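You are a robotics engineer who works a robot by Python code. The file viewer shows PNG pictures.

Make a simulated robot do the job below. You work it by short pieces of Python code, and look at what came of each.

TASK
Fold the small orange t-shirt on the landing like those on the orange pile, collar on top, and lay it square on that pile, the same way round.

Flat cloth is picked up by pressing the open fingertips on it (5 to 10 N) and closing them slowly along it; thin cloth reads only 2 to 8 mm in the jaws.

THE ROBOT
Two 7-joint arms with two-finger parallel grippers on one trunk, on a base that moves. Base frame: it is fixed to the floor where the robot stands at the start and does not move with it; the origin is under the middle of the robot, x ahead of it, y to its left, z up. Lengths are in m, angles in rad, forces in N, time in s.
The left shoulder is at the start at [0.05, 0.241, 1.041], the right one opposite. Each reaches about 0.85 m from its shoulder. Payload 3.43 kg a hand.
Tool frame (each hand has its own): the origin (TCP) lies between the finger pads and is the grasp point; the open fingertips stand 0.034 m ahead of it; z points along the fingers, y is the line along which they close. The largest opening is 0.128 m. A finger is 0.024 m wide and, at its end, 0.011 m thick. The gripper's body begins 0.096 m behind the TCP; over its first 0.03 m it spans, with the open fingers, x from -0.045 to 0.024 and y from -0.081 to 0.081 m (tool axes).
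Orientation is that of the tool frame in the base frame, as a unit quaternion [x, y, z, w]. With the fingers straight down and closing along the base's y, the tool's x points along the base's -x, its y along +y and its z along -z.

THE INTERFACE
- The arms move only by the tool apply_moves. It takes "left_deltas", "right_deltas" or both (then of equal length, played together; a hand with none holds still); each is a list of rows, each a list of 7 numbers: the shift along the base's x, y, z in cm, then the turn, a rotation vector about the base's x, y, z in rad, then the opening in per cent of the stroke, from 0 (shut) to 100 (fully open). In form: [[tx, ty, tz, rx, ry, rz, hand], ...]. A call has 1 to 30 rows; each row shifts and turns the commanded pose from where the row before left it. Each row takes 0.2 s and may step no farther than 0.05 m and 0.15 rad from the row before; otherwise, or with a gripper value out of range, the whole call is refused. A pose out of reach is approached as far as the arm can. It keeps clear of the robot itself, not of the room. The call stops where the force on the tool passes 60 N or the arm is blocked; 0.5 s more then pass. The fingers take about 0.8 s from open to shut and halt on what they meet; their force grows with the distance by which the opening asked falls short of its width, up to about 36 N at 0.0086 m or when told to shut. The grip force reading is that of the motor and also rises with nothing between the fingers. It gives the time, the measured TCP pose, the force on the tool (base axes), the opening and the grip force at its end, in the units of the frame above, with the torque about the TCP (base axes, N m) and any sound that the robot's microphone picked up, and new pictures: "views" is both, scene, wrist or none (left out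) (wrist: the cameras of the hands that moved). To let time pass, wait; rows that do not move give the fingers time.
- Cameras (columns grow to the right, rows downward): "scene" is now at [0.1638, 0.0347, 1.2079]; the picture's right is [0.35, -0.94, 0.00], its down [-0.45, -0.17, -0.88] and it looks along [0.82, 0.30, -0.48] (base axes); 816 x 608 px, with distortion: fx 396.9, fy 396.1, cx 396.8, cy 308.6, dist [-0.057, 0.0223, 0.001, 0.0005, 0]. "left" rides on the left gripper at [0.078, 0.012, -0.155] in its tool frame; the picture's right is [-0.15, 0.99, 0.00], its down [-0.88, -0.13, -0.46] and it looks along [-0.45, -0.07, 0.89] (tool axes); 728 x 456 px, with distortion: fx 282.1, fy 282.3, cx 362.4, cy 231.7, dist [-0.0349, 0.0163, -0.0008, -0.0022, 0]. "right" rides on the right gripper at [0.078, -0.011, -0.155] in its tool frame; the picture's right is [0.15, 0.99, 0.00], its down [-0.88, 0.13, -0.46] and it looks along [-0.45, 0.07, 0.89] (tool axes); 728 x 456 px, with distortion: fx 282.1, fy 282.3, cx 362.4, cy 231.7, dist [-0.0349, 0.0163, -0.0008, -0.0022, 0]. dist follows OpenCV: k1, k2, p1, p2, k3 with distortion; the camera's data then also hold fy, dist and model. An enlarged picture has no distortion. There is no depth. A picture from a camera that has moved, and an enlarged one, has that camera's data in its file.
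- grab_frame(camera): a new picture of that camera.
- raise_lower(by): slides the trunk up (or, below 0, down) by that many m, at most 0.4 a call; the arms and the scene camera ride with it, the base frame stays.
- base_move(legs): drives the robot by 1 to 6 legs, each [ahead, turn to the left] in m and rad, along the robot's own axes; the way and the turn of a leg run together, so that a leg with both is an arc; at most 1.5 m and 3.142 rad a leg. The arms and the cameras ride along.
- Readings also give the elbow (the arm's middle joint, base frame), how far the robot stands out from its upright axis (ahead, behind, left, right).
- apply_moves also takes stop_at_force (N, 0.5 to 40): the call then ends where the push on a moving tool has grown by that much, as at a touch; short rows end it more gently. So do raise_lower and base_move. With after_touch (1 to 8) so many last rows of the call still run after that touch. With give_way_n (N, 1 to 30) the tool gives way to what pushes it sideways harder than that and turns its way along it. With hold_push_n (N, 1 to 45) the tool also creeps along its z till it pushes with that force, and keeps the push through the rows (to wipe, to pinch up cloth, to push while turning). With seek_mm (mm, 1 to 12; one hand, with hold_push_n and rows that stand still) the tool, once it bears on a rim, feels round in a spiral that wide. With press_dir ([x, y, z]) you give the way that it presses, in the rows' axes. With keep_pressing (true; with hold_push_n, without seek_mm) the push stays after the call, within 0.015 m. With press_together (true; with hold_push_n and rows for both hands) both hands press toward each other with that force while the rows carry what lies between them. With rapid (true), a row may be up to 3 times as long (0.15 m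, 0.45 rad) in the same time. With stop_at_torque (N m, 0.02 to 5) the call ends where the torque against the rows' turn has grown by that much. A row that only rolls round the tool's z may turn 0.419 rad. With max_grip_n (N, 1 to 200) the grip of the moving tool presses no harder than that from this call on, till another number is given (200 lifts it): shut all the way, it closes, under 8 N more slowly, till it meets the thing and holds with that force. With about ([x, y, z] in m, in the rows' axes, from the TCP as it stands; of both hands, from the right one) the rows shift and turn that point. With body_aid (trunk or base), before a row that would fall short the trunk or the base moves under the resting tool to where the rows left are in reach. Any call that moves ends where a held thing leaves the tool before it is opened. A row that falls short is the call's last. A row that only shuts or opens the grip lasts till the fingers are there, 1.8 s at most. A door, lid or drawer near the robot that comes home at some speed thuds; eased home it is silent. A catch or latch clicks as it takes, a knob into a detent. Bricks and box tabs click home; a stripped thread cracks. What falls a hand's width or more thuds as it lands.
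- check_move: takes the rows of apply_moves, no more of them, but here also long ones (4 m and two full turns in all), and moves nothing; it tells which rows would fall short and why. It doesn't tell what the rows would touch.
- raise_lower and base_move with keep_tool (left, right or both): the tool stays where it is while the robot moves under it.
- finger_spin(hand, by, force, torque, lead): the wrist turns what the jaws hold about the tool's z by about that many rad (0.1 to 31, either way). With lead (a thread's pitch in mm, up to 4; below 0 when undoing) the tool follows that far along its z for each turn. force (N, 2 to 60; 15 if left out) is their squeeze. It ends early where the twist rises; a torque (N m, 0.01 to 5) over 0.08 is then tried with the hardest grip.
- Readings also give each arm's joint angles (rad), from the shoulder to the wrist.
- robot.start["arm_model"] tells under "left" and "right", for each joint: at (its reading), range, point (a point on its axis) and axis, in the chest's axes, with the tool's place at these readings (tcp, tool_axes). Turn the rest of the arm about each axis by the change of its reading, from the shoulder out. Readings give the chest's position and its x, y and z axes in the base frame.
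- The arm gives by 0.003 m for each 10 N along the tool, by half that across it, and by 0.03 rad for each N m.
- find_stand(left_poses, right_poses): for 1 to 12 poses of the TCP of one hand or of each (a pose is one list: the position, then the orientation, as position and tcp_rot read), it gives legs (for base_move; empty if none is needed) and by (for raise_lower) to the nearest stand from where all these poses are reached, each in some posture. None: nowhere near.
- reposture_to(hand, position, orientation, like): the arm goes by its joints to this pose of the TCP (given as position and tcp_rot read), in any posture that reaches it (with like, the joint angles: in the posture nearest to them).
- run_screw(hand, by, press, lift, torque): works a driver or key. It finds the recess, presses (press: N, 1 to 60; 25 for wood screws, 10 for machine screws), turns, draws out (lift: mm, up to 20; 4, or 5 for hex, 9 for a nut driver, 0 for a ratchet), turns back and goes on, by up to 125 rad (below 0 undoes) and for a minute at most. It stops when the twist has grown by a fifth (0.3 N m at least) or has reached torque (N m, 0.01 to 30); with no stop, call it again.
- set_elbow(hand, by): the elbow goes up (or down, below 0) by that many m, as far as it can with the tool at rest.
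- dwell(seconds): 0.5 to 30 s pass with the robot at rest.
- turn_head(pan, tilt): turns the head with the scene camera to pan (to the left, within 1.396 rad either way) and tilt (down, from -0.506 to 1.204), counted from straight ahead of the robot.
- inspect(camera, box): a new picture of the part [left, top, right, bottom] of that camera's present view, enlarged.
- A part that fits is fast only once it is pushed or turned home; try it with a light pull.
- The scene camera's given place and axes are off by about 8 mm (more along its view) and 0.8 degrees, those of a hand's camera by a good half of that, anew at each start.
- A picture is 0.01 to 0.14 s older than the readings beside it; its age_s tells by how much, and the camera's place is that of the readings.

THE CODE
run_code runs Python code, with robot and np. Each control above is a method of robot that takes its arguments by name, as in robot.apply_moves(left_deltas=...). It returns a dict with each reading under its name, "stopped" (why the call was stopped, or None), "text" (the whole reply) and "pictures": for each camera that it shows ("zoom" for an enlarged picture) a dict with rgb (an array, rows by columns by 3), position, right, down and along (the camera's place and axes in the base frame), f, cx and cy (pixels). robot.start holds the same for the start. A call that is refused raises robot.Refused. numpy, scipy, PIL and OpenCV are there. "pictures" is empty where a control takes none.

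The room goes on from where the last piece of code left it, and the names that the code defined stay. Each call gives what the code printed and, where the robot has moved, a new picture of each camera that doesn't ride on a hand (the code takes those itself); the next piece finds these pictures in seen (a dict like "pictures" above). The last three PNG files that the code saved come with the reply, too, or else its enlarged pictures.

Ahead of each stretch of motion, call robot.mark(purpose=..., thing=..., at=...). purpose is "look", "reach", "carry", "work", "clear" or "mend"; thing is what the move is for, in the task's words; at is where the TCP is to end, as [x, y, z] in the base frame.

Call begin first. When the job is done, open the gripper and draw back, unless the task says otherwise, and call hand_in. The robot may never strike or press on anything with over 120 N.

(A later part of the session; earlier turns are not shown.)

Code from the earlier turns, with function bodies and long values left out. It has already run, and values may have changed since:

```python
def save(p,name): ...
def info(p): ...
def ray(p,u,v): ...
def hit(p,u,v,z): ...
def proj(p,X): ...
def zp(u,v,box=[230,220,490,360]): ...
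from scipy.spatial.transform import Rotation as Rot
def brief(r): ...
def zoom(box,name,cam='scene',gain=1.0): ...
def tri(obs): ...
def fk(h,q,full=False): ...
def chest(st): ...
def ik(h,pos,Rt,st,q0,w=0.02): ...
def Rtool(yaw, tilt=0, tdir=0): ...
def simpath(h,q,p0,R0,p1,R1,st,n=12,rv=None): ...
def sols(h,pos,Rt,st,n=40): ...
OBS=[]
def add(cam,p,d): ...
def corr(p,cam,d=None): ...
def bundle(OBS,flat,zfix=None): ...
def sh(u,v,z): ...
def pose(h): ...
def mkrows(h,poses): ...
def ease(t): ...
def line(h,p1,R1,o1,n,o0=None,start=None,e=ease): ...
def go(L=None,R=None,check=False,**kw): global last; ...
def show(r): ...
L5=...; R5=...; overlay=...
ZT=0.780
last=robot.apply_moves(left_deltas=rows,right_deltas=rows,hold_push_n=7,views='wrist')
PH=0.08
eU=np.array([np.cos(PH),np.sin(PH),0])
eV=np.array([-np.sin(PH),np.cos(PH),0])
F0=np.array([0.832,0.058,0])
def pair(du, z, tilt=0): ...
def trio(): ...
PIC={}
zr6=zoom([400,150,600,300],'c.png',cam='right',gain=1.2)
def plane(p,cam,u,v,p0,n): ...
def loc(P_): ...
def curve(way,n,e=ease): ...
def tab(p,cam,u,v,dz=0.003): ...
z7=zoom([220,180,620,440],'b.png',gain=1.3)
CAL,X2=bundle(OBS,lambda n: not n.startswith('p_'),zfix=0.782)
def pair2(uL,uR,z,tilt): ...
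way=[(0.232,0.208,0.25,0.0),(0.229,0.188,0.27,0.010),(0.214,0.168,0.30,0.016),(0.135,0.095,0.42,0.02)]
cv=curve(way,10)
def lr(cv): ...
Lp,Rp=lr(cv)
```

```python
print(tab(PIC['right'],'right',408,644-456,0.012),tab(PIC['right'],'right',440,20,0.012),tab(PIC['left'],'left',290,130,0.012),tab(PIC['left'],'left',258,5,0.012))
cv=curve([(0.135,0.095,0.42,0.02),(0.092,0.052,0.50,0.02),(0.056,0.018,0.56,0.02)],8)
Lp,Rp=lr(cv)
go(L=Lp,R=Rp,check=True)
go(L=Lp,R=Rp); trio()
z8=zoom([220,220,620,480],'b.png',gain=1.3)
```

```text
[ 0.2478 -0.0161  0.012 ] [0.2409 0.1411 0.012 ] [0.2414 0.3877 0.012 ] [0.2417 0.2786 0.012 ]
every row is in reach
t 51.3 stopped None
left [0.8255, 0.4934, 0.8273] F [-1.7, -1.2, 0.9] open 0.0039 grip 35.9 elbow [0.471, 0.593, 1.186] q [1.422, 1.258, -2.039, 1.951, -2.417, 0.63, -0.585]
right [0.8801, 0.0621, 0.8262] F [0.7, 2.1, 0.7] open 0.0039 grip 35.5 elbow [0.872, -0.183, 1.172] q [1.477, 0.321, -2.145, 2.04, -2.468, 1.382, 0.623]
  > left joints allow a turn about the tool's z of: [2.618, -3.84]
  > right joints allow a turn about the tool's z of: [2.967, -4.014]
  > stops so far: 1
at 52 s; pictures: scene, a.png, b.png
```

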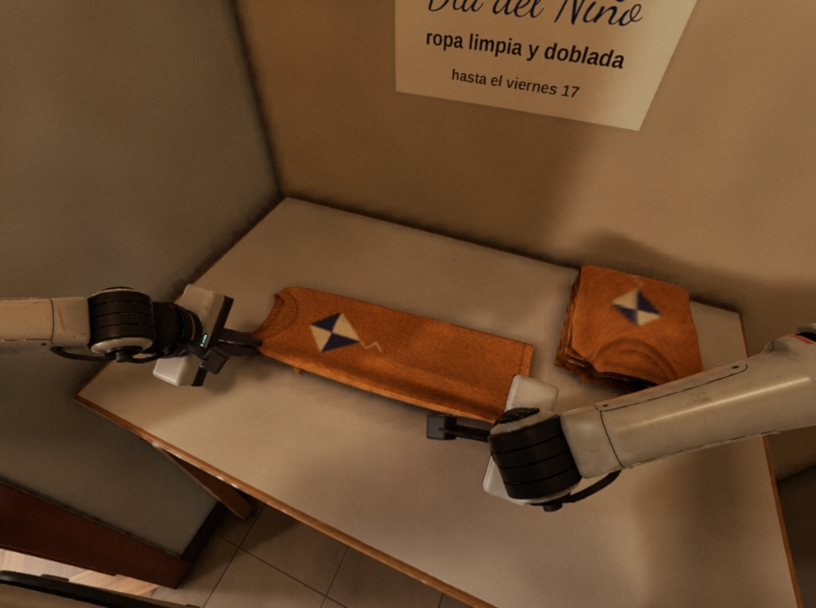

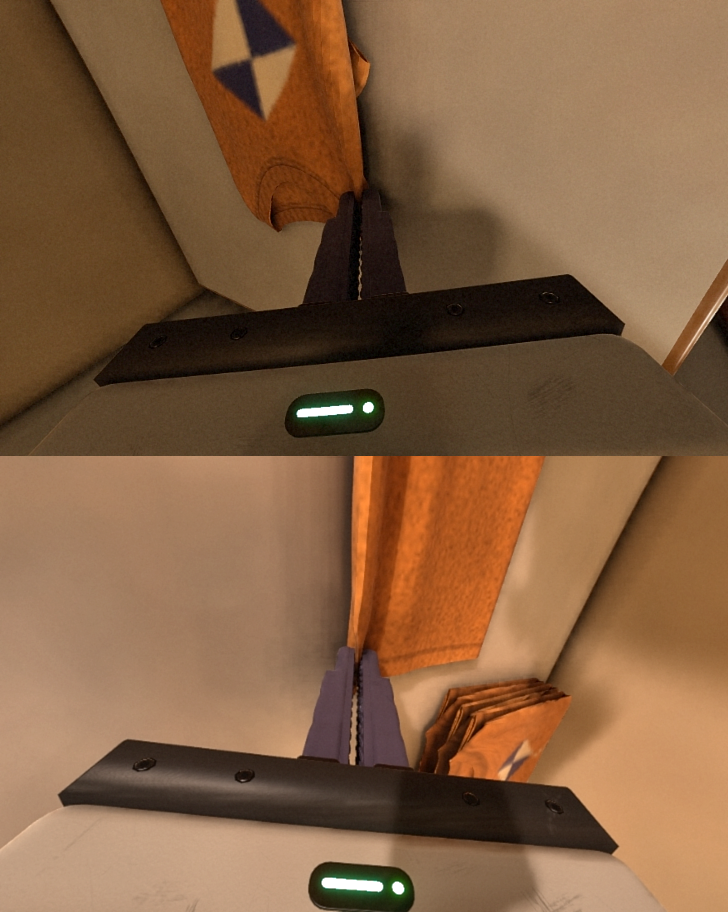

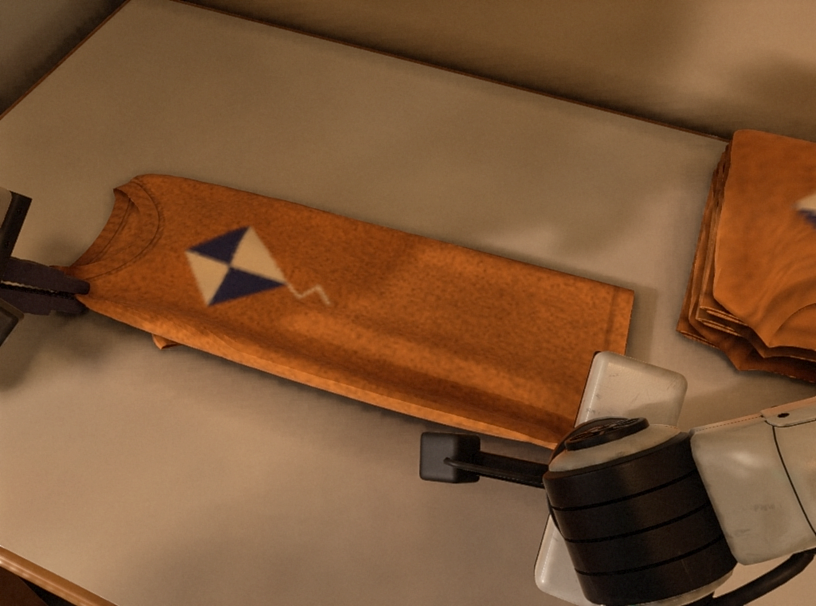

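```python
for n,q,dz in [('farHem',(633,291),.008),('farMid',(400,232),.01),('farSh',(150,175),.012),('kc',(231,265),.01),('neckF',(114,190),.012),('slvtip',(162,348),.004),('nearMid',(350,396),.012),('nearHem',(530,444),.012)]: print(n,tab(z8,'scene',*q,dz))
print(tab(PIC['right'],'right',478,657-456,0.008),tab(PIC['right'],'right',540,10,0.008),tab(PIC['left'],'left',240,190,0.012),tab(PIC['left'],'left',163,5,0.012),tab(PIC['left'],'left',370,66,0.004),tab(PIC['left'],'left',252,57,0.01))
z=zoom([280,0,460,240],'b.png',cam='left',gain=1.8)
z=zoom([240,320,380,410],'c.png',gain=1.5)
```

```text
farHem [ 0.2304 -0.0084  0.008 ]
farMid [0.219  0.2013 0.01  ]
farSh [0.1978 0.454  0.012 ]
kc [0.1284 0.3284 0.01  ]
neckF [0.1677 0.4757 0.012 ]
slvtip [0.0341 0.3439 0.004 ]
nearMid [0.0457 0.1806 0.012 ]
nearHem [0.0577 0.0411 0.012 ]
[ 0.2312 -0.0111  0.008 ] [0.2242 0.1565 0.008 ] [0.2064 0.4353 0.012 ] [0.2177 0.2736 0.012 ] [0.0341 0.3477 0.004 ] [0.1309 0.3259 0.01  ]
at 52 s; pictures: b.png, c.png
```

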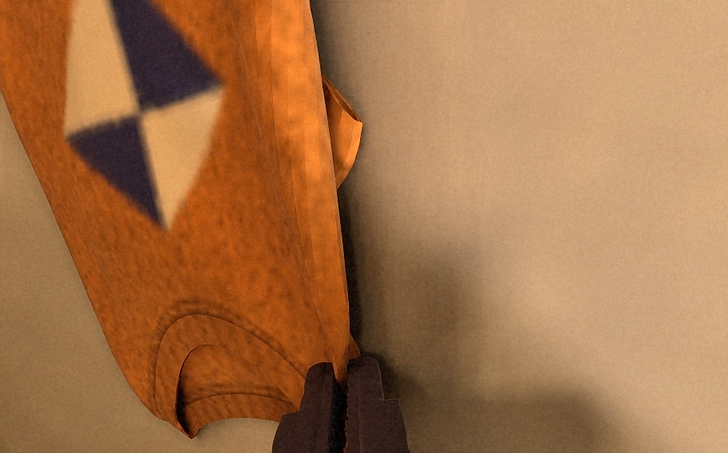

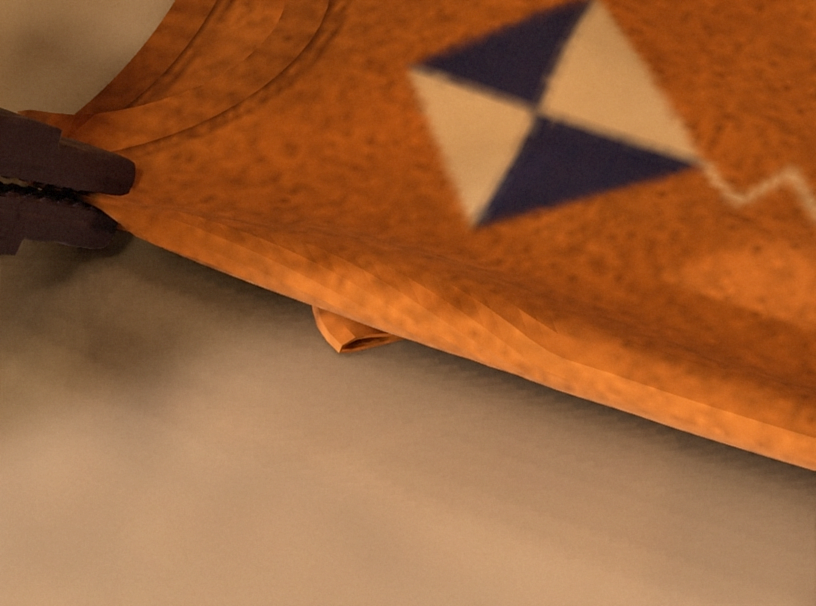

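```python
def W(u,v,z): return F0+u*eU+v*eV+np.array([0,0,ZT+z])
PS=PH+0.055
def mid_pose(leanL,leanR,near=W(0.058,0.226,0.005),far=W(0.200,0.234,0.005),dz=0):
    Rl=Rtool(np.pi+PS,-leanL,PS); Rr=Rtool(PS,leanR,PS)
    return (far+[0,0,dz]-0.034*Rl[:,2],Rl,41),(near+[0,0,dz]-0.034*Rr[:,2],Rr,41)
def as_if(ps,st1):
    st0=(*last['robot x, y, heading'],last['chest position'][2]); R0,c0=chest(st0); R1,c1=chest(st1)
    return (R0@R1.T@(ps[0]-c1)+c0,R0@R1.T@ps[1],ps[2])
for st1 in [(0.453,0.042,0.263,1.2116),(0.49,0.05,0.2,1.2116),(0.50,0.05,0.15,1.2116),(0.50,0.05,0.15,1.15)]:
  for lean in [(0,0),(0,0.15),(0.1,0.2)]:
    a,b=mid_pose(*lean); a2,b2=mid_pose(*lean,dz=0.07)
    a,b,a2,b2=[as_if(x,st1) for x in (a,b,a2,b2)]
    print(st1,lean)
    go(L=line('left',a2[0],a2[1],41,8)+[a],R=line('right',b2[0],b2[1],41,8)+[b],check=True)
```

```text
(0.453, 0.042, 0.263, 1.2116) (0, 0)
every row is in reach
(0.453, 0.042, 0.263, 1.2116) (0, 0.15)
every row is in reach
(0.453, 0.042, 0.263, 1.2116) (0.1, 0.2)
left hand would fall short: row 9 (row 9: the arm would meet the other arm; short by 0.051 m and 0.0 rad; the last pose is in reach with the trunk moved by -0.05 m; with body_aid the robot looks for a place from which the rows are in reach)
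(0.49, 0.05, 0.2, 1.2116) (0, 0)
right hand would fall short: row 8, 9 (row 8: the arm would meet the robot's body; short by 0.006 m and 0.035 rad; the last pose is in reach with the trunk moved by -0.15 m; with body_aid the robot looks for a place from which the rows are in reach)
(0.49, 0.05, 0.2, 1.2116) (0, 0.15)
right hand would fall short: row 9 (row 9: the arm would meet the robot's body; short by 0.047 m and 0.0 rad; the last pose is in reach with the trunk moved by -0.1 m; with body_aid the robot looks for a place from which the rows are in reach)
(0.49, 0.05, 0.2, 1.2116) (0.1, 0.2)
right hand would fall short: row 9 (row 9: the arm would meet the robot's body; short by 0.034 m and 0.0 rad; the last pose is in reach with the trunk moved by -0.05 m; with body_aid the robot looks for a place from which the rows are in reach)
(0.5, 0.05, 0.15, 1.2116) (0, 0)
right hand would fall short: row 8, 9 (row 8: the arm would meet the robot's body; short by 0.021 m and 0.14 rad; no clear posture reaches the last pose from here; it does with the tool turned by [0.262, 0.07, 0.0] rad about the base axes; with body_aid the robot looks for a place from which the rows are in reach)
(0.5, 0.05, 0.15, 1.2116) (0, 0.15)
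right hand would fall short: row 8, 9 (row 8: the arm would meet the robot's body; short by 0.012 m and 0.07 rad; no clear posture reaches the last pose from here; it does with the tool turned by [0.14, 0.227, 0.035] rad about the base axes; with body_aid the robot looks for a place from which the rows are in reach)
(0.5, 0.05, 0.15, 1.2116) (0.1, 0.2)
right hand would fall short: row 8, 9 (row 8: the arm would meet the robot's body; short by 0.012 m and 0.07 rad; no clear posture reaches the last pose from here; it does with the tool turned by [0.14, 0.227, 0.035] rad about the base axes; with body_aid the robot looks for a place from which the rows are in reach)
(0.5, 0.05, 0.15, 1.15) (0, 0)
right hand would fall short: row 8, 9 (row 8: the arm would meet the robot's body; short by 0.016 m and 0.087 rad; no clear posture reaches the last pose from here; it does with the tool turned by [0.14, 0.227, 0.0] rad about the base axes; with body_aid the robot looks for a place from which the rows are in reach)
(0.5, 0.05, 0.15, 1.15) (0, 0.15)
right hand would fall short: row 8, 9 (row 8: the arm would meet the robot's body; short by 0.018 m and 0.105 rad; no clear posture reaches the last pose from here; it does with the tool turned by [0.14, 0.227, 0.035] rad about the base axes; with body_aid the robot looks for a place from which the rows are in reach)
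(0.5, 0.05, 0.15, 1.15) (0.1, 0.2)
right hand would fall short: row 8, 9 (row 8: the arm would meet the robot's body; short by 0.018 m and 0.105 rad; no clear posture reaches the last pose from here; it does with the tool turned by [0.14, 0.227, 0.035] rad about the base axes; with body_aid the robot looks for a place from which the rows are in reach)
at 52 s; pictures: scene
```

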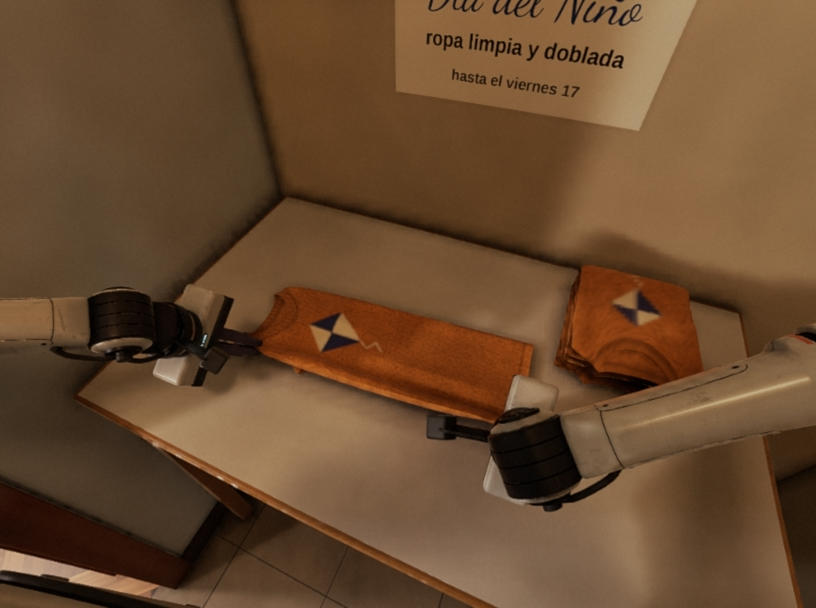

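```python
robot.mark(purpose='clear',thing='the small orange t-shirt',at=(pose('left')[0]-0.035*eU+[0,0,0.03]).tolist())
def rel(h):
    p,Rm=pose(h)
    return [(p,Rm,20),(p-0.012*eU+[0,0,0.003],Rm,20),(p-0.026*eU+[0,0,0.012],Rm,22),(p-0.036*eU+[0,0,0.03],Rm,25)]
Lp,Rp=rel('left'),rel('right')
a,b=mid_pose(0,0,dz=0.07)
aw=(np.array([0.90,0.53,0.93]),Rtool(np.pi+PS-0.3),41)
from scipy.interpolate import CubicSpline
def arc(start,via,end,n,o0,o1):
    # quadratic Bezier in place, even turn
    p0,R0=start[:2]; p1,R1=end[:2]; rv=Rot.from_matrix(R1@R0.T).as_rotvec(); out=[]
    for k in range(1,n+1):
        t=ease(k/n); out.append(((1-t)**2*p0+2*t*(1-t)*np.array(via)+t*t*p1,Rot.from_rotvec(rv*t).as_matrix()@R0,o0+(o1-o0)*k/n))
    return out
Lp+=arc(Lp[-1],Lp[-1][0]+[0.01,0.01,0.09],aw,16,25,41)
Rp+=arc(Rp[-1],Rp[-1][0]+[0.0,0.04,0.09],b,16,25,41)
t=go(L=Lp,R=Rp,check=True)
if t.startswith('every'):
    go(L=Lp,R=Rp); trio(); z9=zoom([220,220,620,480],'b.png',gain=1.3)
```

```text
every row is in reach
t 57.5 stopped None
left [0.8995, 0.5301, 0.9301] F [-0.3, -1.1, 0.0] open 0.053 grip 0.0 elbow [0.603, 0.55, 1.219] q [1.62, 0.819, -1.813, 1.223, -1.464, 1.384, -0.04]
right [0.8713, 0.2876, 0.8887] F [-0.7, -0.4, -0.3] open 0.0528 grip 0.0 elbow [0.817, -0.001, 1.196] q [1.536, -0.295, -1.873, 0.908, -1.412, 1.316, -1.827]
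  > left joints allow a turn about the tool's z of: [2.967, -2.967]
  > right joints allow a turn about the tool's z of: [2.094, -1.047]
  > stops so far: 1
at 57 s; pictures: scene, a.png, b.png
```

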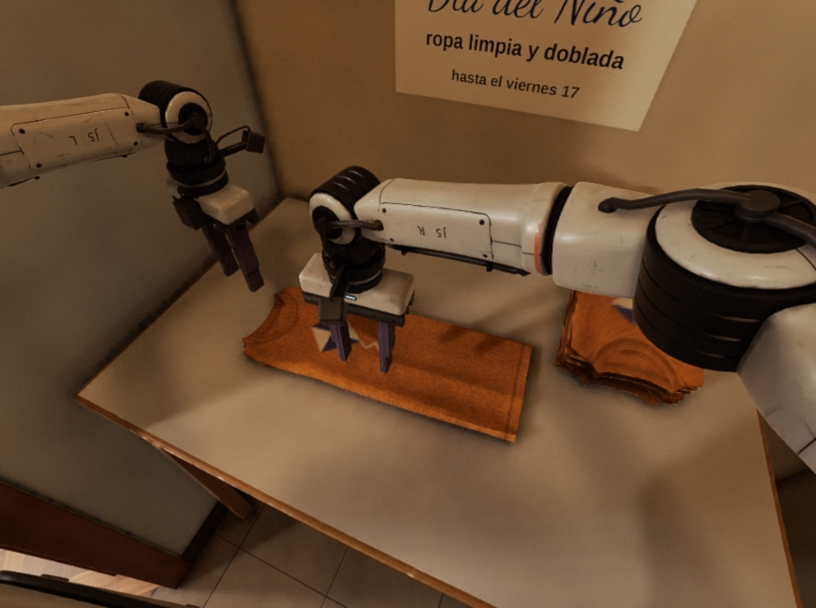

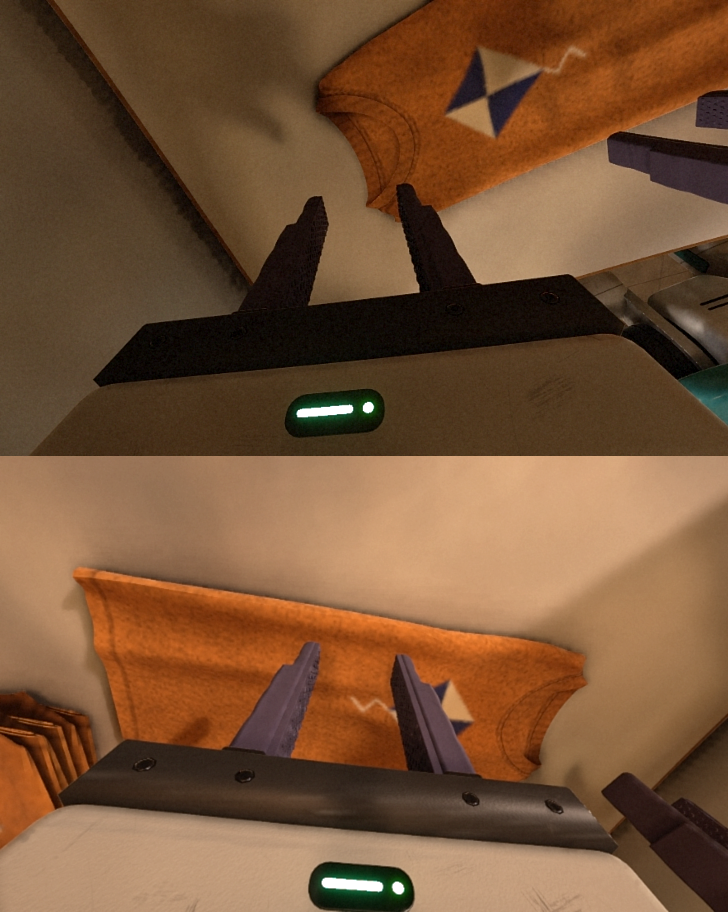

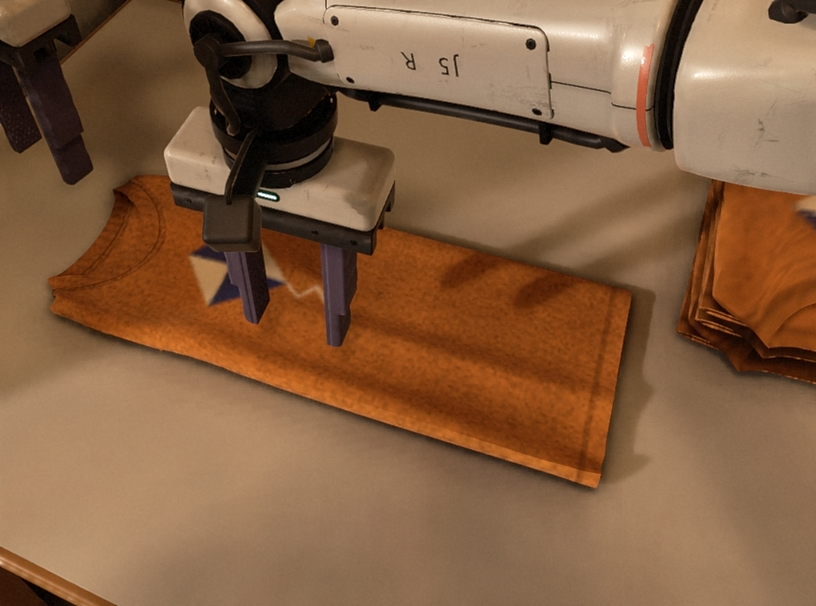

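```python
for n,q,dz in [('farHem',(631,293),.008),('nearHem',(597,487),.006),('farMid',(410,235),.01),('farSh',(150,175),.012),('neckF',(114,190),.012),('neckN',(49,279),.012),('shN',(52,312),.006),('n1',(160,351),.006),('n2',(300,398),.006),('n3',(450,443),.006)]: print(n,tab(z9,'scene',*q,dz))
Rr=PIC['right'];Ll=PIC['left']
for n,q in [('nearHem',(76,568)),('n',(350,604)),('shN',(584,655)),('neckN',(586,684)),('neckF',(541,765))]: print('R',n,tab(Rr,'right',q[0],q[1]-456,.008))
for n,q in [('kc',(487,96)),('neckF',(316,108)),('neckN',(368,207)),('far',(420,6)),('farsh',(322,80)),('near',(600,145))]: print('L',n,tab(Ll,'left',*q,.01))
print(tri([(corr(z9,'scene'),49,279),(corr(Rr,'right'),586,684-456),(corr(Ll,'left'),368,207)]))
# pile outline from the top view
for q in [(537,160),(425,382),(487,275),(237,115),(163,356),(400,135),(300,370),(177,162),(140,300)]: print(hit(corr(zr6,'right'),*q,0.833))
z=zoom([40,90,240,320],'b.png',cam='right',gain=1.2)
```

```text
farHem [ 0.2284 -0.0072  0.008 ]
nearHem [ 0.0464 -0.0119  0.006 ]
farMid [0.2196 0.1918 0.01  ]
farSh [0.1985 0.4547 0.012 ]
neckF [0.1684 0.4765 0.012 ]
neckN [0.0559 0.4697 0.012 ]
shN [0.0305 0.4502 0.006 ]
n1 [0.0305 0.3435 0.006 ]
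n2 [0.0333 0.2182 0.006 ]
n3 [0.0401 0.0972 0.006 ]
R nearHem [ 0.0464 -0.0159  0.008 ]
R n [0.0304 0.2147 0.008 ]
R shN [0.0317 0.4508 0.008 ]
R neckN [0.0604 0.471  0.008 ]
R neckF [0.1717 0.4782 0.008 ]
L kc [0.1228 0.3275 0.01  ]
L neckF [0.1776 0.4853 0.01  ]
L neckN [0.0611 0.4786 0.01  ]
L far [0.2149 0.3658 0.01  ]
L farsh [0.1972 0.4688 0.01  ]
L near [0.0302 0.2261 0.01  ]
(array([0.8542, 0.539 , 0.7829]), [array([-1.1, -0.3]), array([ 1.9, -0.9]), array([ 0.8, -2.2])])
[1.2536 0.0257 0.833 ]
[ 1.2687 -0.1584  0.833 ]
[ 1.2666 -0.062   0.833 ]
[1.045  0.0096 0.833 ]
[ 1.0631 -0.1807  0.833 ]
[1.1554 0.0211 0.833 ]
[ 1.1697 -0.1695  0.833 ]
[ 1.0184 -0.0302  0.833 ]
[ 1.0298 -0.1378  0.833 ]
at 57 s; pictures: b.png
```

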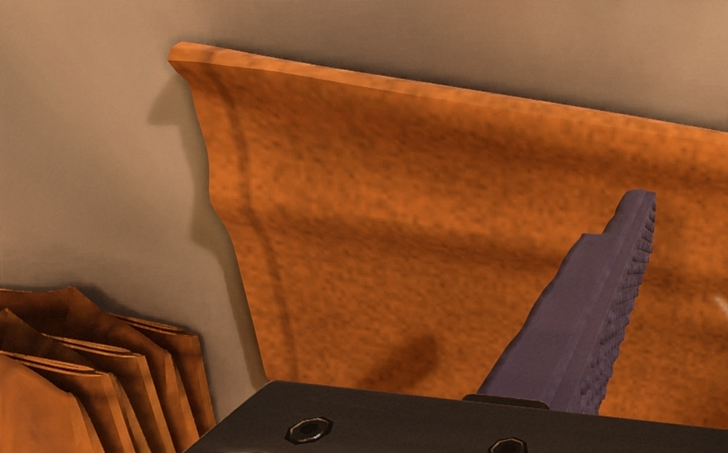

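```python
PS=PH+0.043
NEAR=W(0.052,0.229,0.006); FAR=W(0.198,0.235,0.006); print(NEAR,FAR)
for lean in [0,0.1]:
    a,b=mid_pose(lean,0,NEAR,FAR,dz=0.069)
    go(L=line('left',a[0],a[1],41,8),check=True)
def segd(p1,q1,p2,q2):
    t=np.linspace(0,1,25)[:,None]; A=p1+(q1-p1)*t; B=p2+(q2-p2)*t
    return np.linalg.norm(A[:,None]-B[None],axis=2).min()
st=(*last['robot x, y, heading'],last['chest position'][2])
def lean_v(ps,ang):
    # lean the hand about the fold line; ang>0: wrist toward the hem
    p,Rm,o=ps; tip=p+0.034*Rm[:,2]; R2=Rot.from_rotvec(ang*np.array([np.cos(PS),np.sin(PS),0])).as_matrix()@Rm
    return tip-0.034*R2[:,2],R2,o
for ang in [0,0.4,0.6]:
    a,b=mid_pose(0,0,NEAR,FAR); b=lean_v(b,ang)
    ql,el,pl=ik('left',a[0],a[1],st,np.array(last['left_joint angles'])); qr,er,pr=ik('right',b[0],b[1],st,np.array(last['right_joint angles']))
    print(ang,ql,el,qr,er,'forearm-hand',segd(pl[3],pl[5],pr[5],b[0]-0.1*b[1][:,2]),pr[5])
```

```text
[0.8655 0.2904 0.786 ] [1.0106 0.3081 0.786 ]
every row is in reach
left hand would fall short: row 8 (row 8: the arm would meet the other arm; short by 0.011 m and 0.017 rad; the last pose is in reach with the trunk moved by -0.05 m; with body_aid the robot looks for a place from which the rows are in reach)
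0 [ 1.3725  0.076  -1.8167  0.6225 -1.4748  1.2584  0.4148] 0.000593465311209226 [ 1.3946 -0.3443 -1.9501  0.7967 -1.4663  1.2275 -1.8459] 8.291606138878714e-05 forearm-hand 0.06455102427461389 [0.8656 0.2904 1.056 ]
0.4 [ 1.3725  0.076  -1.8167  0.6225 -1.4748  1.2584  0.4148] 0.000593465311209226 [ 1.3645  0.0451 -1.8815  1.2871 -1.6175  0.8148 -1.7432] 0.0003571612672348713 forearm-hand 0.15645982926147267 [0.8785 0.1861 1.0347]
0.6 [ 1.3725  0.076  -1.8167  0.6225 -1.4748  1.2584  0.4148] 0.000593465311209226 [ 1.2763  0.1923 -1.8345  1.3924 -1.6733  0.6247 -1.8074] 0.00044006467141894236 forearm-hand 0.20076089500986702 [0.8843 0.1392 1.0088]
at 57 s; pictures: scene
```

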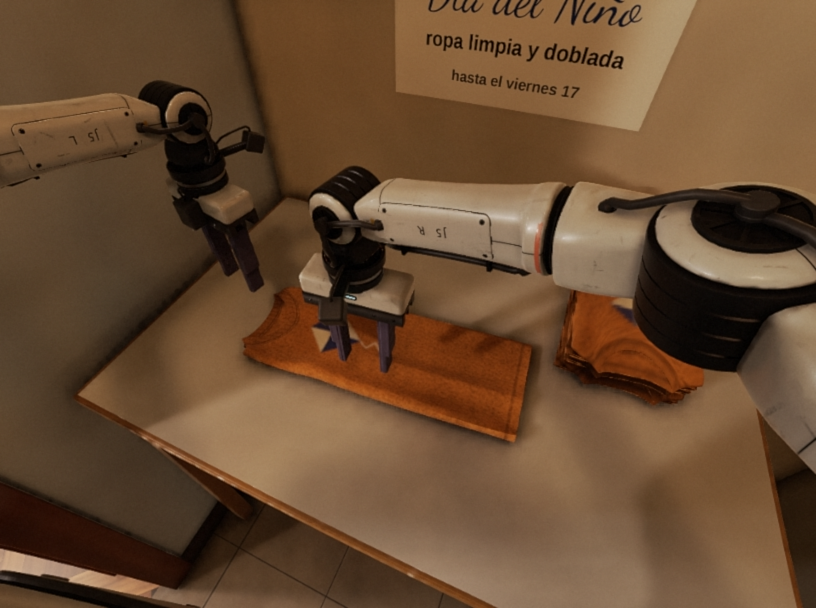

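```python
a,b=mid_pose(0,0,NEAR,FAR,dz=0.002)
robot.mark(purpose='reach',thing='the t-shirt, near end of its middle line',at=b[0].tolist())
Rp=line('right',b[0],b[1],41,6)
t=go(R=Rp,check=True)
if t.startswith('every'):
    go(R=Rp)
    last=robot.apply_moves(right_deltas=[[0,0,0,0,0,0,41]]*6,hold_push_n=8,keep_pressing=True); show(last)
```

```text
right hand would fall short: row 4, 5, 6 (row 4: the arm would meet the robot's body; short by 0.009 m and 0.0 rad; the last pose is in reach with the trunk moved by -0.1 m; with body_aid the robot looks for a place from which the rows are in reach)
at 57 s; pictures: scene
```

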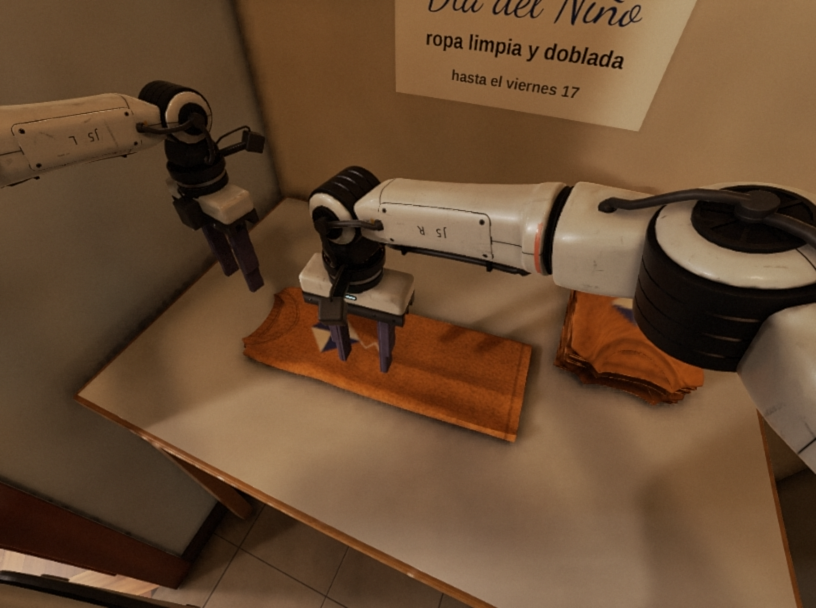

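```python
last=robot.raise_lower(by=-0.058); show(last)
Rp=line('right',b[0],b[1],41,3)
t=go(R=Rp,check=True)
if t.startswith('every'):
    go(R=Rp)
    last=robot.apply_moves(right_deltas=[[0,0,0,0,0,0,41]]*6,hold_push_n=8,keep_pressing=True); show(last); trio()
```

```text
t 58.7 stopped None
left [0.8995, 0.5299, 0.8726] F [0.4, -2.0, 0.5] open 0.053 grip 0.1 elbow [0.603, 0.549, 1.162] q [1.642, 0.817, -1.84, 1.227, -1.449, 1.377, -0.04]
right [0.8713, 0.2873, 0.8312] F [-0.3, 0.7, -0.4] open 0.0528 grip 0.0 elbow [0.817, -0.001, 1.138] q [1.548, -0.293, -1.878, 0.915, -1.4, 1.314, -1.822]
  > stops so far: 1
every row is in reach
t 59.8 stopped None
left [0.8994, 0.53, 0.8719] F [0.5, -2.0, 0.4] open 0.053 grip 0.0 elbow [0.603, 0.549, 1.162] q [1.641, 0.817, -1.84, 1.225, -1.449, 1.375, -0.04]
right [0.8656, 0.2899, 0.822] F [-0.2, 0.9, 1.2] open 0.0528 grip 0.0 elbow [0.813, 0.004, 1.133] q [1.531, -0.314, -1.892, 0.901, -1.41, 1.307, -1.805]
  > right joints allow a turn about the tool's z of: [0.0, -1.047]
  > stops so far: 1
t 61.2 stopped None
left [0.8992, 0.5297, 0.8721] F [-0.1, -1.6, 0.3] open 0.053 grip 0.1 elbow [0.603, 0.549, 1.163] q [1.637, 0.815, -1.841, 1.225, -1.449, 1.372, -0.04]
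right [0.8661, 0.2904, 0.8183] F [-1.3, 0.1, 7.5] open 0.0528 grip 0.0 elbow [0.813, 0.003, 1.125] q [1.492, -0.312, -1.852, 0.885, -1.468, 1.325, -1.808]
  > right joints allow a turn about the tool's z of: [0.0, -1.047]
  > stops so far: 1
at 61 s; pictures: scene, a.png
```

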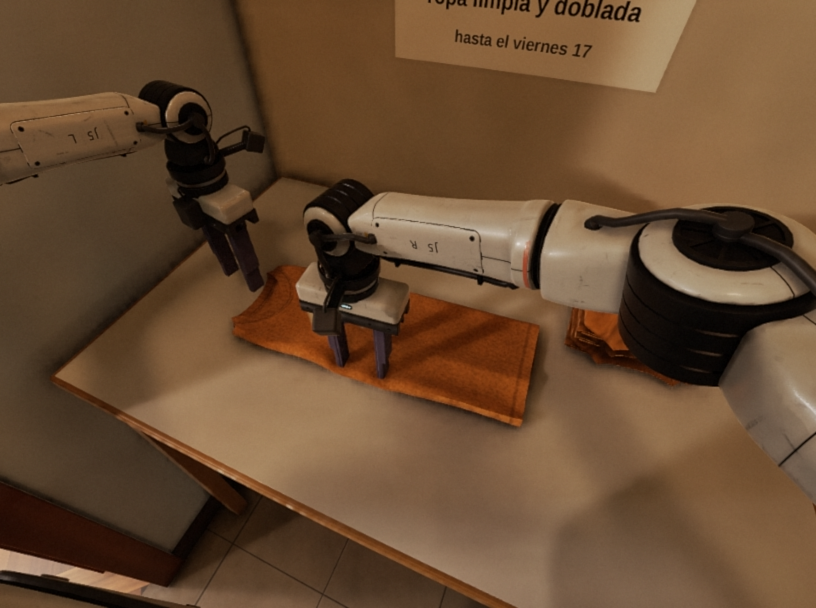

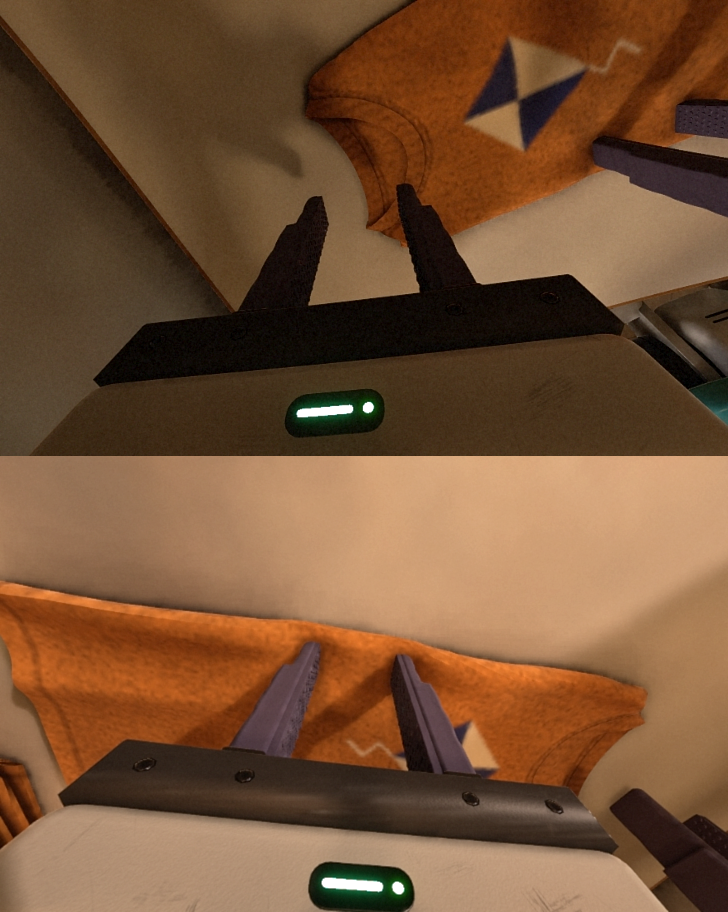

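```python
robot.mark(purpose='work',thing='pinch the t-shirt at its middle line',at=pose('right')[0].tolist())
rows=[[0,0,0,0,0,0,float(o)] for o in list(np.linspace(41,0,8)[1:])+[0,0]]
last=robot.apply_moves(right_deltas=rows,hold_push_n=8); show(last); trio()
z10=zoom([200,230,580,460],'b.png',gain=1.3)
```

```text
t 64.8 stopped None
left [0.8991, 0.5296, 0.8724] F [0.1, -1.6, 0.4] open 0.053 grip 0.1 elbow [0.603, 0.549, 1.163] q [1.637, 0.815, -1.841, 1.225, -1.449, 1.372, -0.04]
right [0.8658, 0.291, 0.8186] F [-0.9, -0.1, 8.2] open 0.0068 grip 28.9 elbow [0.812, 0.004, 1.125] q [1.492, -0.314, -1.854, 0.885, -1.47, 1.323, -1.801]
  > right joints allow a turn about the tool's z of: [0.349, -1.047]
  > stops so far: 1
at 65 s; pictures: scene, a.png, b.png
```

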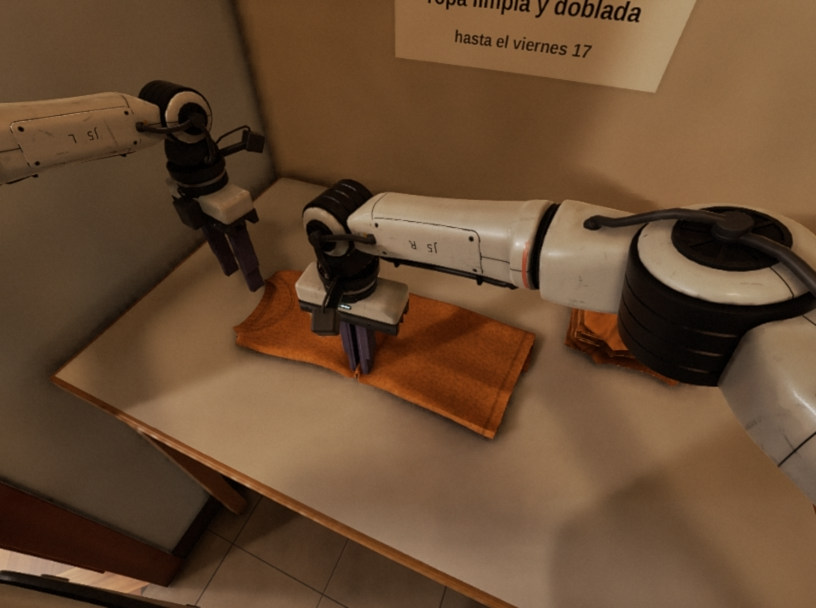

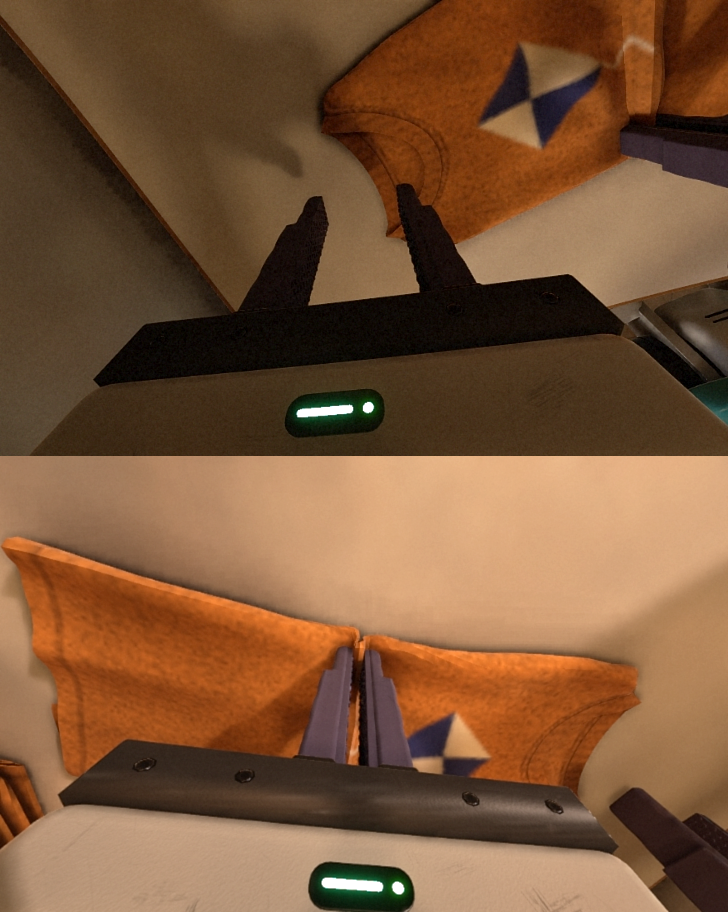

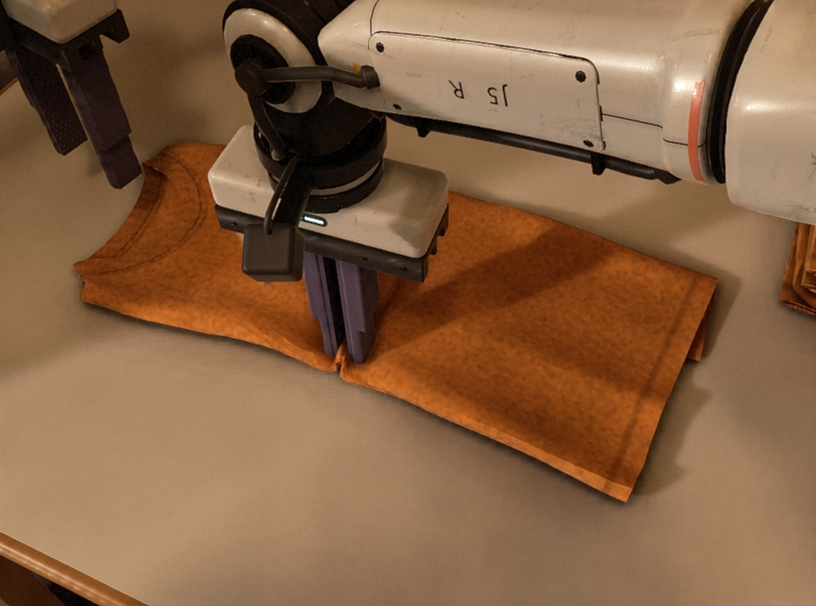

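```python
st=(*last['robot x, y, heading'],last['chest position'][2])
pr,Rr_=pose('right'); b1=lean_v((pr+[0,0,0.005],Rr_,0),0.45)
Rp=[lean_v((pr+[0,0,0.005*min(1,k/2)],Rr_,0),0.45*ease(min(1,k/7))) for k in range(1,12)]
a,_=mid_pose(0,0,NEAR,FAR,dz=0.04)
Lp=arc(pose('left'),[1.0,0.46,0.885],a,11,41,41)
def clear(Lp,Rp):
    st=(*last['robot x, y, heading'],last['chest position'][2])
    ql=np.array(last['left_joint angles']);qr=np.array(last['right_joint angles']);out=[]
    for a,b in zip(Lp,Rp):
        ql,el,pl=ik('left',a[0],a[1],st,ql); qr,er,pr=ik('right',b[0],b[1],st,qr)
        A=[(pl[3],pl[5]),(pl[5],a[0]-0.1*a[1][:,2])];B=[(pr[3],pr[5]),(pr[5],b[0]-0.1*b[1][:,2])]
        out.append((round(min(segd(*x,*y) for x in A for y in B),3),round(max(el,er),3)))
    print([tuple(map(float,o)) for o in out]); print(ql,qr,pl[3],pr[3])
clear(Lp,Rp)
t=go(L=Lp,R=Rp,check=True)
```

```text
[(0.243, 0.0), (0.244, 0.0), (0.244, 0.0), (0.242, 0.0), (0.236, 0.0), (0.227, 0.0), (0.215, 0.0), (0.199, 0.0), (0.184, 0.0), (0.172, 0.0), (0.164, 0.0)]
[ 1.5664  0.1649 -1.8172  0.8232 -1.404   1.3874  0.5025] [ 1.4402  0.1254 -1.7908  1.4293 -1.6209  0.8725 -1.6862] [0.7288 0.3993 1.1475] [ 0.8659 -0.1162  1.1091]
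every row is in reach
at 65 s; pictures: scene
```

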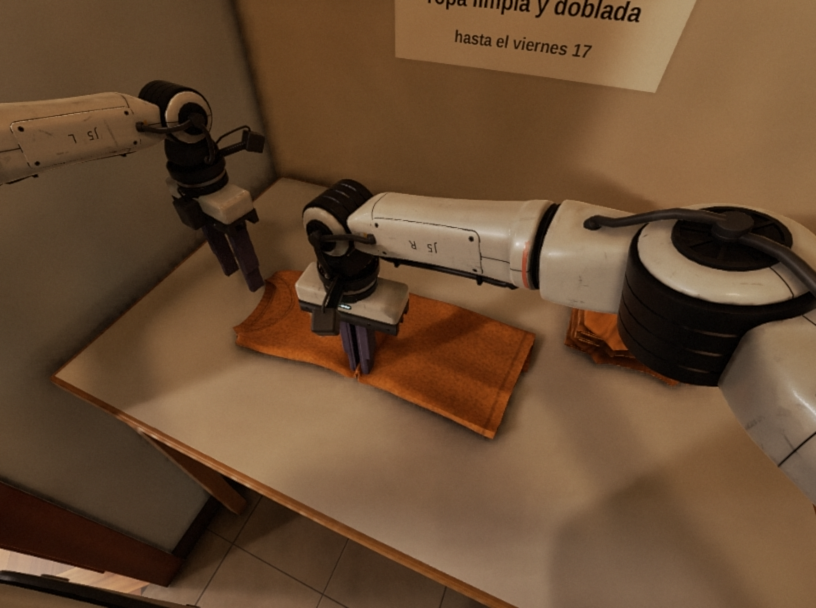

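```python
robot.mark(purpose='reach',thing='the t-shirt, far end of its middle line',at=(FAR+[0,0,0.034]).tolist())
go(L=Lp,R=Rp); trio()
overlay(PIC['left'],'left',[FAR,FAR+0.032*eV,FAR-0.032*eV,NEAR],'b.png',sc=1.5,gain=1.6)
z11=zoom([200,230,580,460],'c.png',gain=1.3)
```

```text
t 67.4 stopped None
left [1.0105, 0.3077, 0.8599] F [-0.7, 0.6, 0.2] open 0.053 grip 0.0 elbow [0.729, 0.398, 1.145] q [1.555, 0.171, -1.794, 0.819, -1.424, 1.398, 0.503]
right [0.8678, 0.2751, 0.8209] F [-1.4, -0.3, 5.5] open 0.0065 grip 28.0 elbow [0.864, -0.119, 1.103] q [1.415, 0.12, -1.759, 1.412, -1.63, 0.897, -1.712]
  > left joints allow a turn about the tool's z of: [3.491, -2.443]
  > right joints allow a turn about the tool's z of: [4.712, -1.222]
  > stops so far: 1
at 67 s; pictures: scene, a.png, b.png, c.png
```

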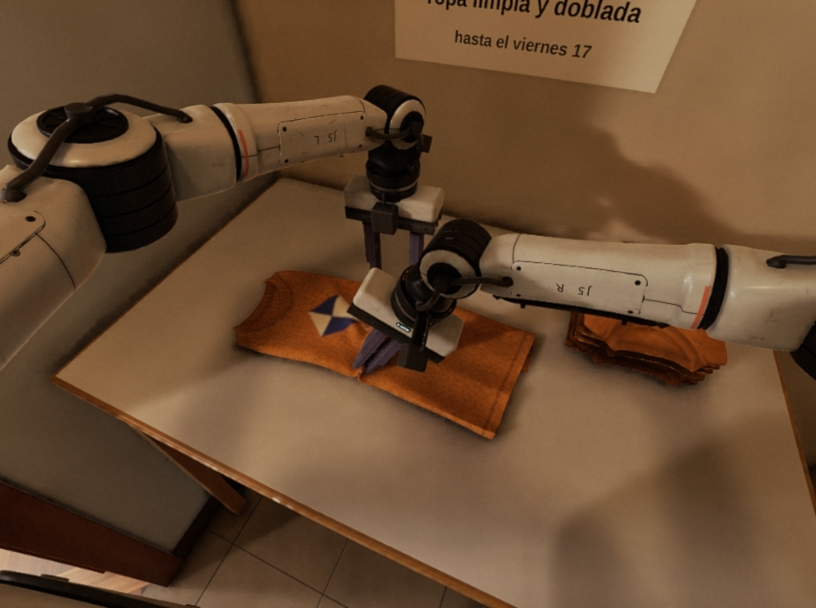

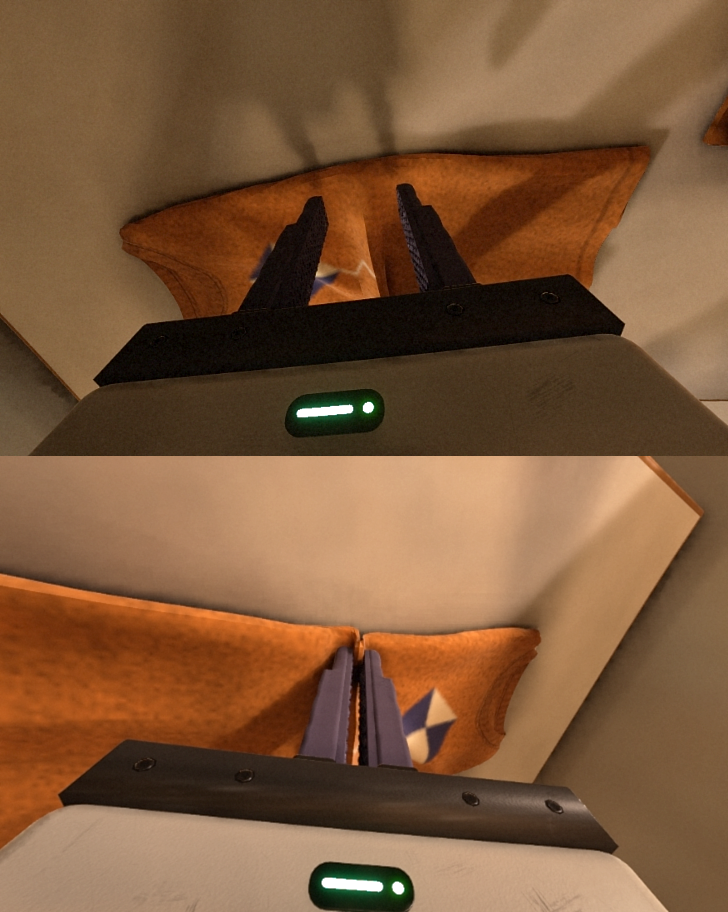

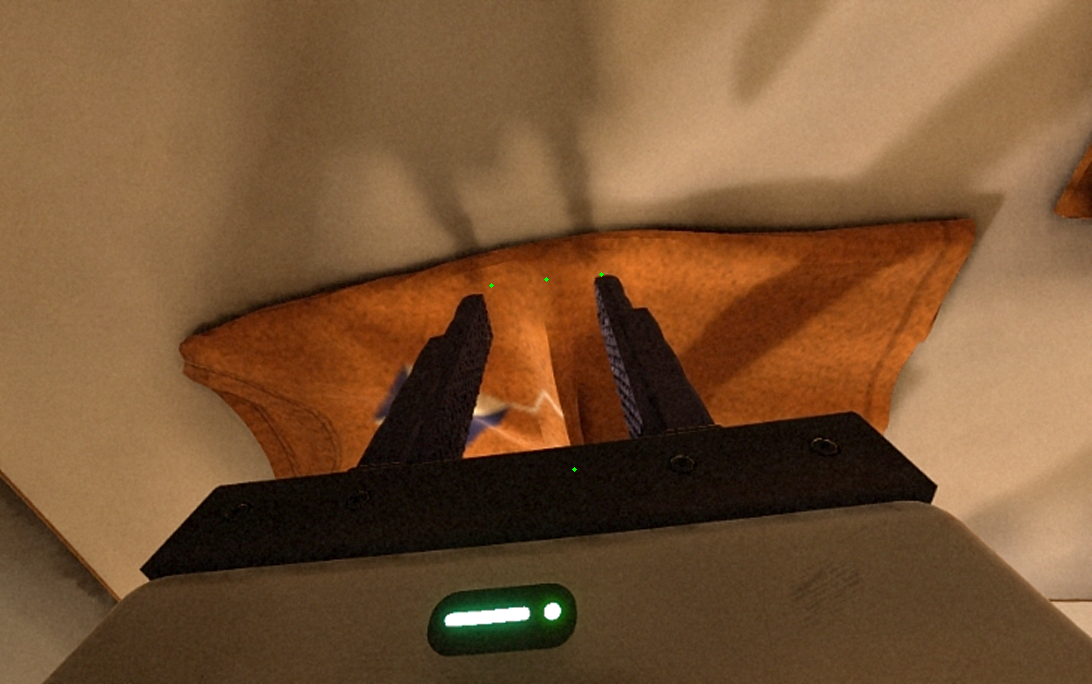

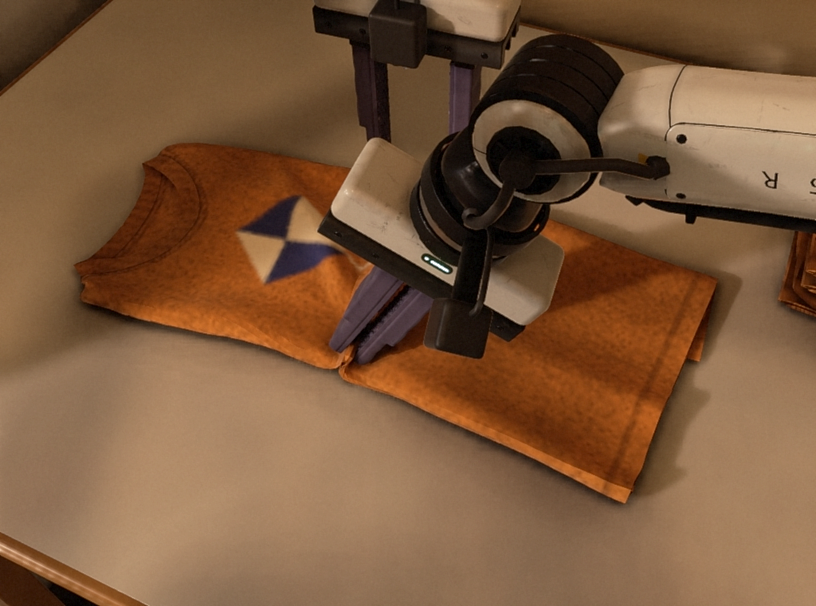

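```python
print(tab(PIC['left'],'left',546/1.5,238/1.5,0.008),tab(PIC['left'],'left',975/1.5,220/1.5,0.008),tab(PIC['left'],'left',182/1.5,370/1.5,0.01))
FAR=W(0.200,0.2355,0.006)
a,_=mid_pose(0,0,NEAR,FAR,dz=0.001)
Lp=line('left',a[0],a[1],39,5,41)
t=go(L=Lp,check=True)
if t.startswith('every'):
    go(L=Lp)
    last=robot.apply_moves(left_deltas=[[0,0,0,0,0,0,39]]*6,hold_push_n=8,keep_pressing=True); show(last)
    if last['left_position'][2]<0.8205 and last['left_wrist_force'][2]>5:
        robot.mark(purpose='work',thing='pinch the t-shirt at its middle line',at=pose('left')[0].tolist())
        rows=[[0,0,0,0,0,0,float(o)] for o in list(np.linspace(39,0,8)[1:])+[0,0]]
        last=robot.apply_moves(left_deltas=rows,hold_push_n=8); show(last)
    trio(); z11=zoom([200,230,580,460],'c.png',gain=1.3)
```

```text
[0.222  0.2324 0.008 ] [ 0.2083 -0.001   0.008 ] [0.1639 0.4723 0.01  ]
every row is in reach
t 68.9 stopped None
left [1.0131, 0.3098, 0.8214] F [-1.8, -1.5, 0.4] open 0.0499 grip 0.1 elbow [0.731, 0.388, 1.123] q [1.484, 0.138, -1.806, 0.738, -1.442, 1.344, 0.454]
right [0.8678, 0.2751, 0.8209] F [-1.7, -0.1, 5.4] open 0.0065 grip 27.5 elbow [0.864, -0.119, 1.103] q [1.415, 0.12, -1.759, 1.412, -1.63, 0.897, -1.712]
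  > left joints allow a turn about the tool's z of: [3.316, -2.443]
  > stops so far: 1
t 70.3 stopped None
left [1.013, 0.3097, 0.8182] F [-2.6, -0.9, 8.0] open 0.0499 grip 0.0 elbow [0.731, 0.387, 1.121] q [1.477, 0.134, -1.806, 0.731, -1.445, 1.337, 0.452]
right [0.8677, 0.275, 0.8209] F [-1.2, 0.2, 5.0] open 0.0065 grip 27.8 elbow [0.864, -0.119, 1.102] q [1.415, 0.12, -1.759, 1.412, -1.632, 0.895, -1.712]
  > left joints allow a turn about the tool's z of: [3.316, -2.443]
  > stops so far: 1
t 78.5 stopped None
left [1.0133, 0.3095, 0.8183] F [-2.2, -1.9, 8.1] open 0.0088 grip 6.2 elbow [0.731, 0.388, 1.121] q [1.478, 0.14, -1.806, 0.738, -1.447, 1.333, 0.457]
right [0.8677, 0.275, 0.8209] F [-1.2, 0.4, 4.7] open 0.0065 grip 28.2 elbow [0.864, -0.119, 1.102] q [1.415, 0.12, -1.759, 1.412, -1.632, 0.895, -1.712]
  > left joints allow a turn about the tool's z of: [3.316, -2.443]
  > stops so far: 1
at 79 s; pictures: scene, a.png, c.png
```

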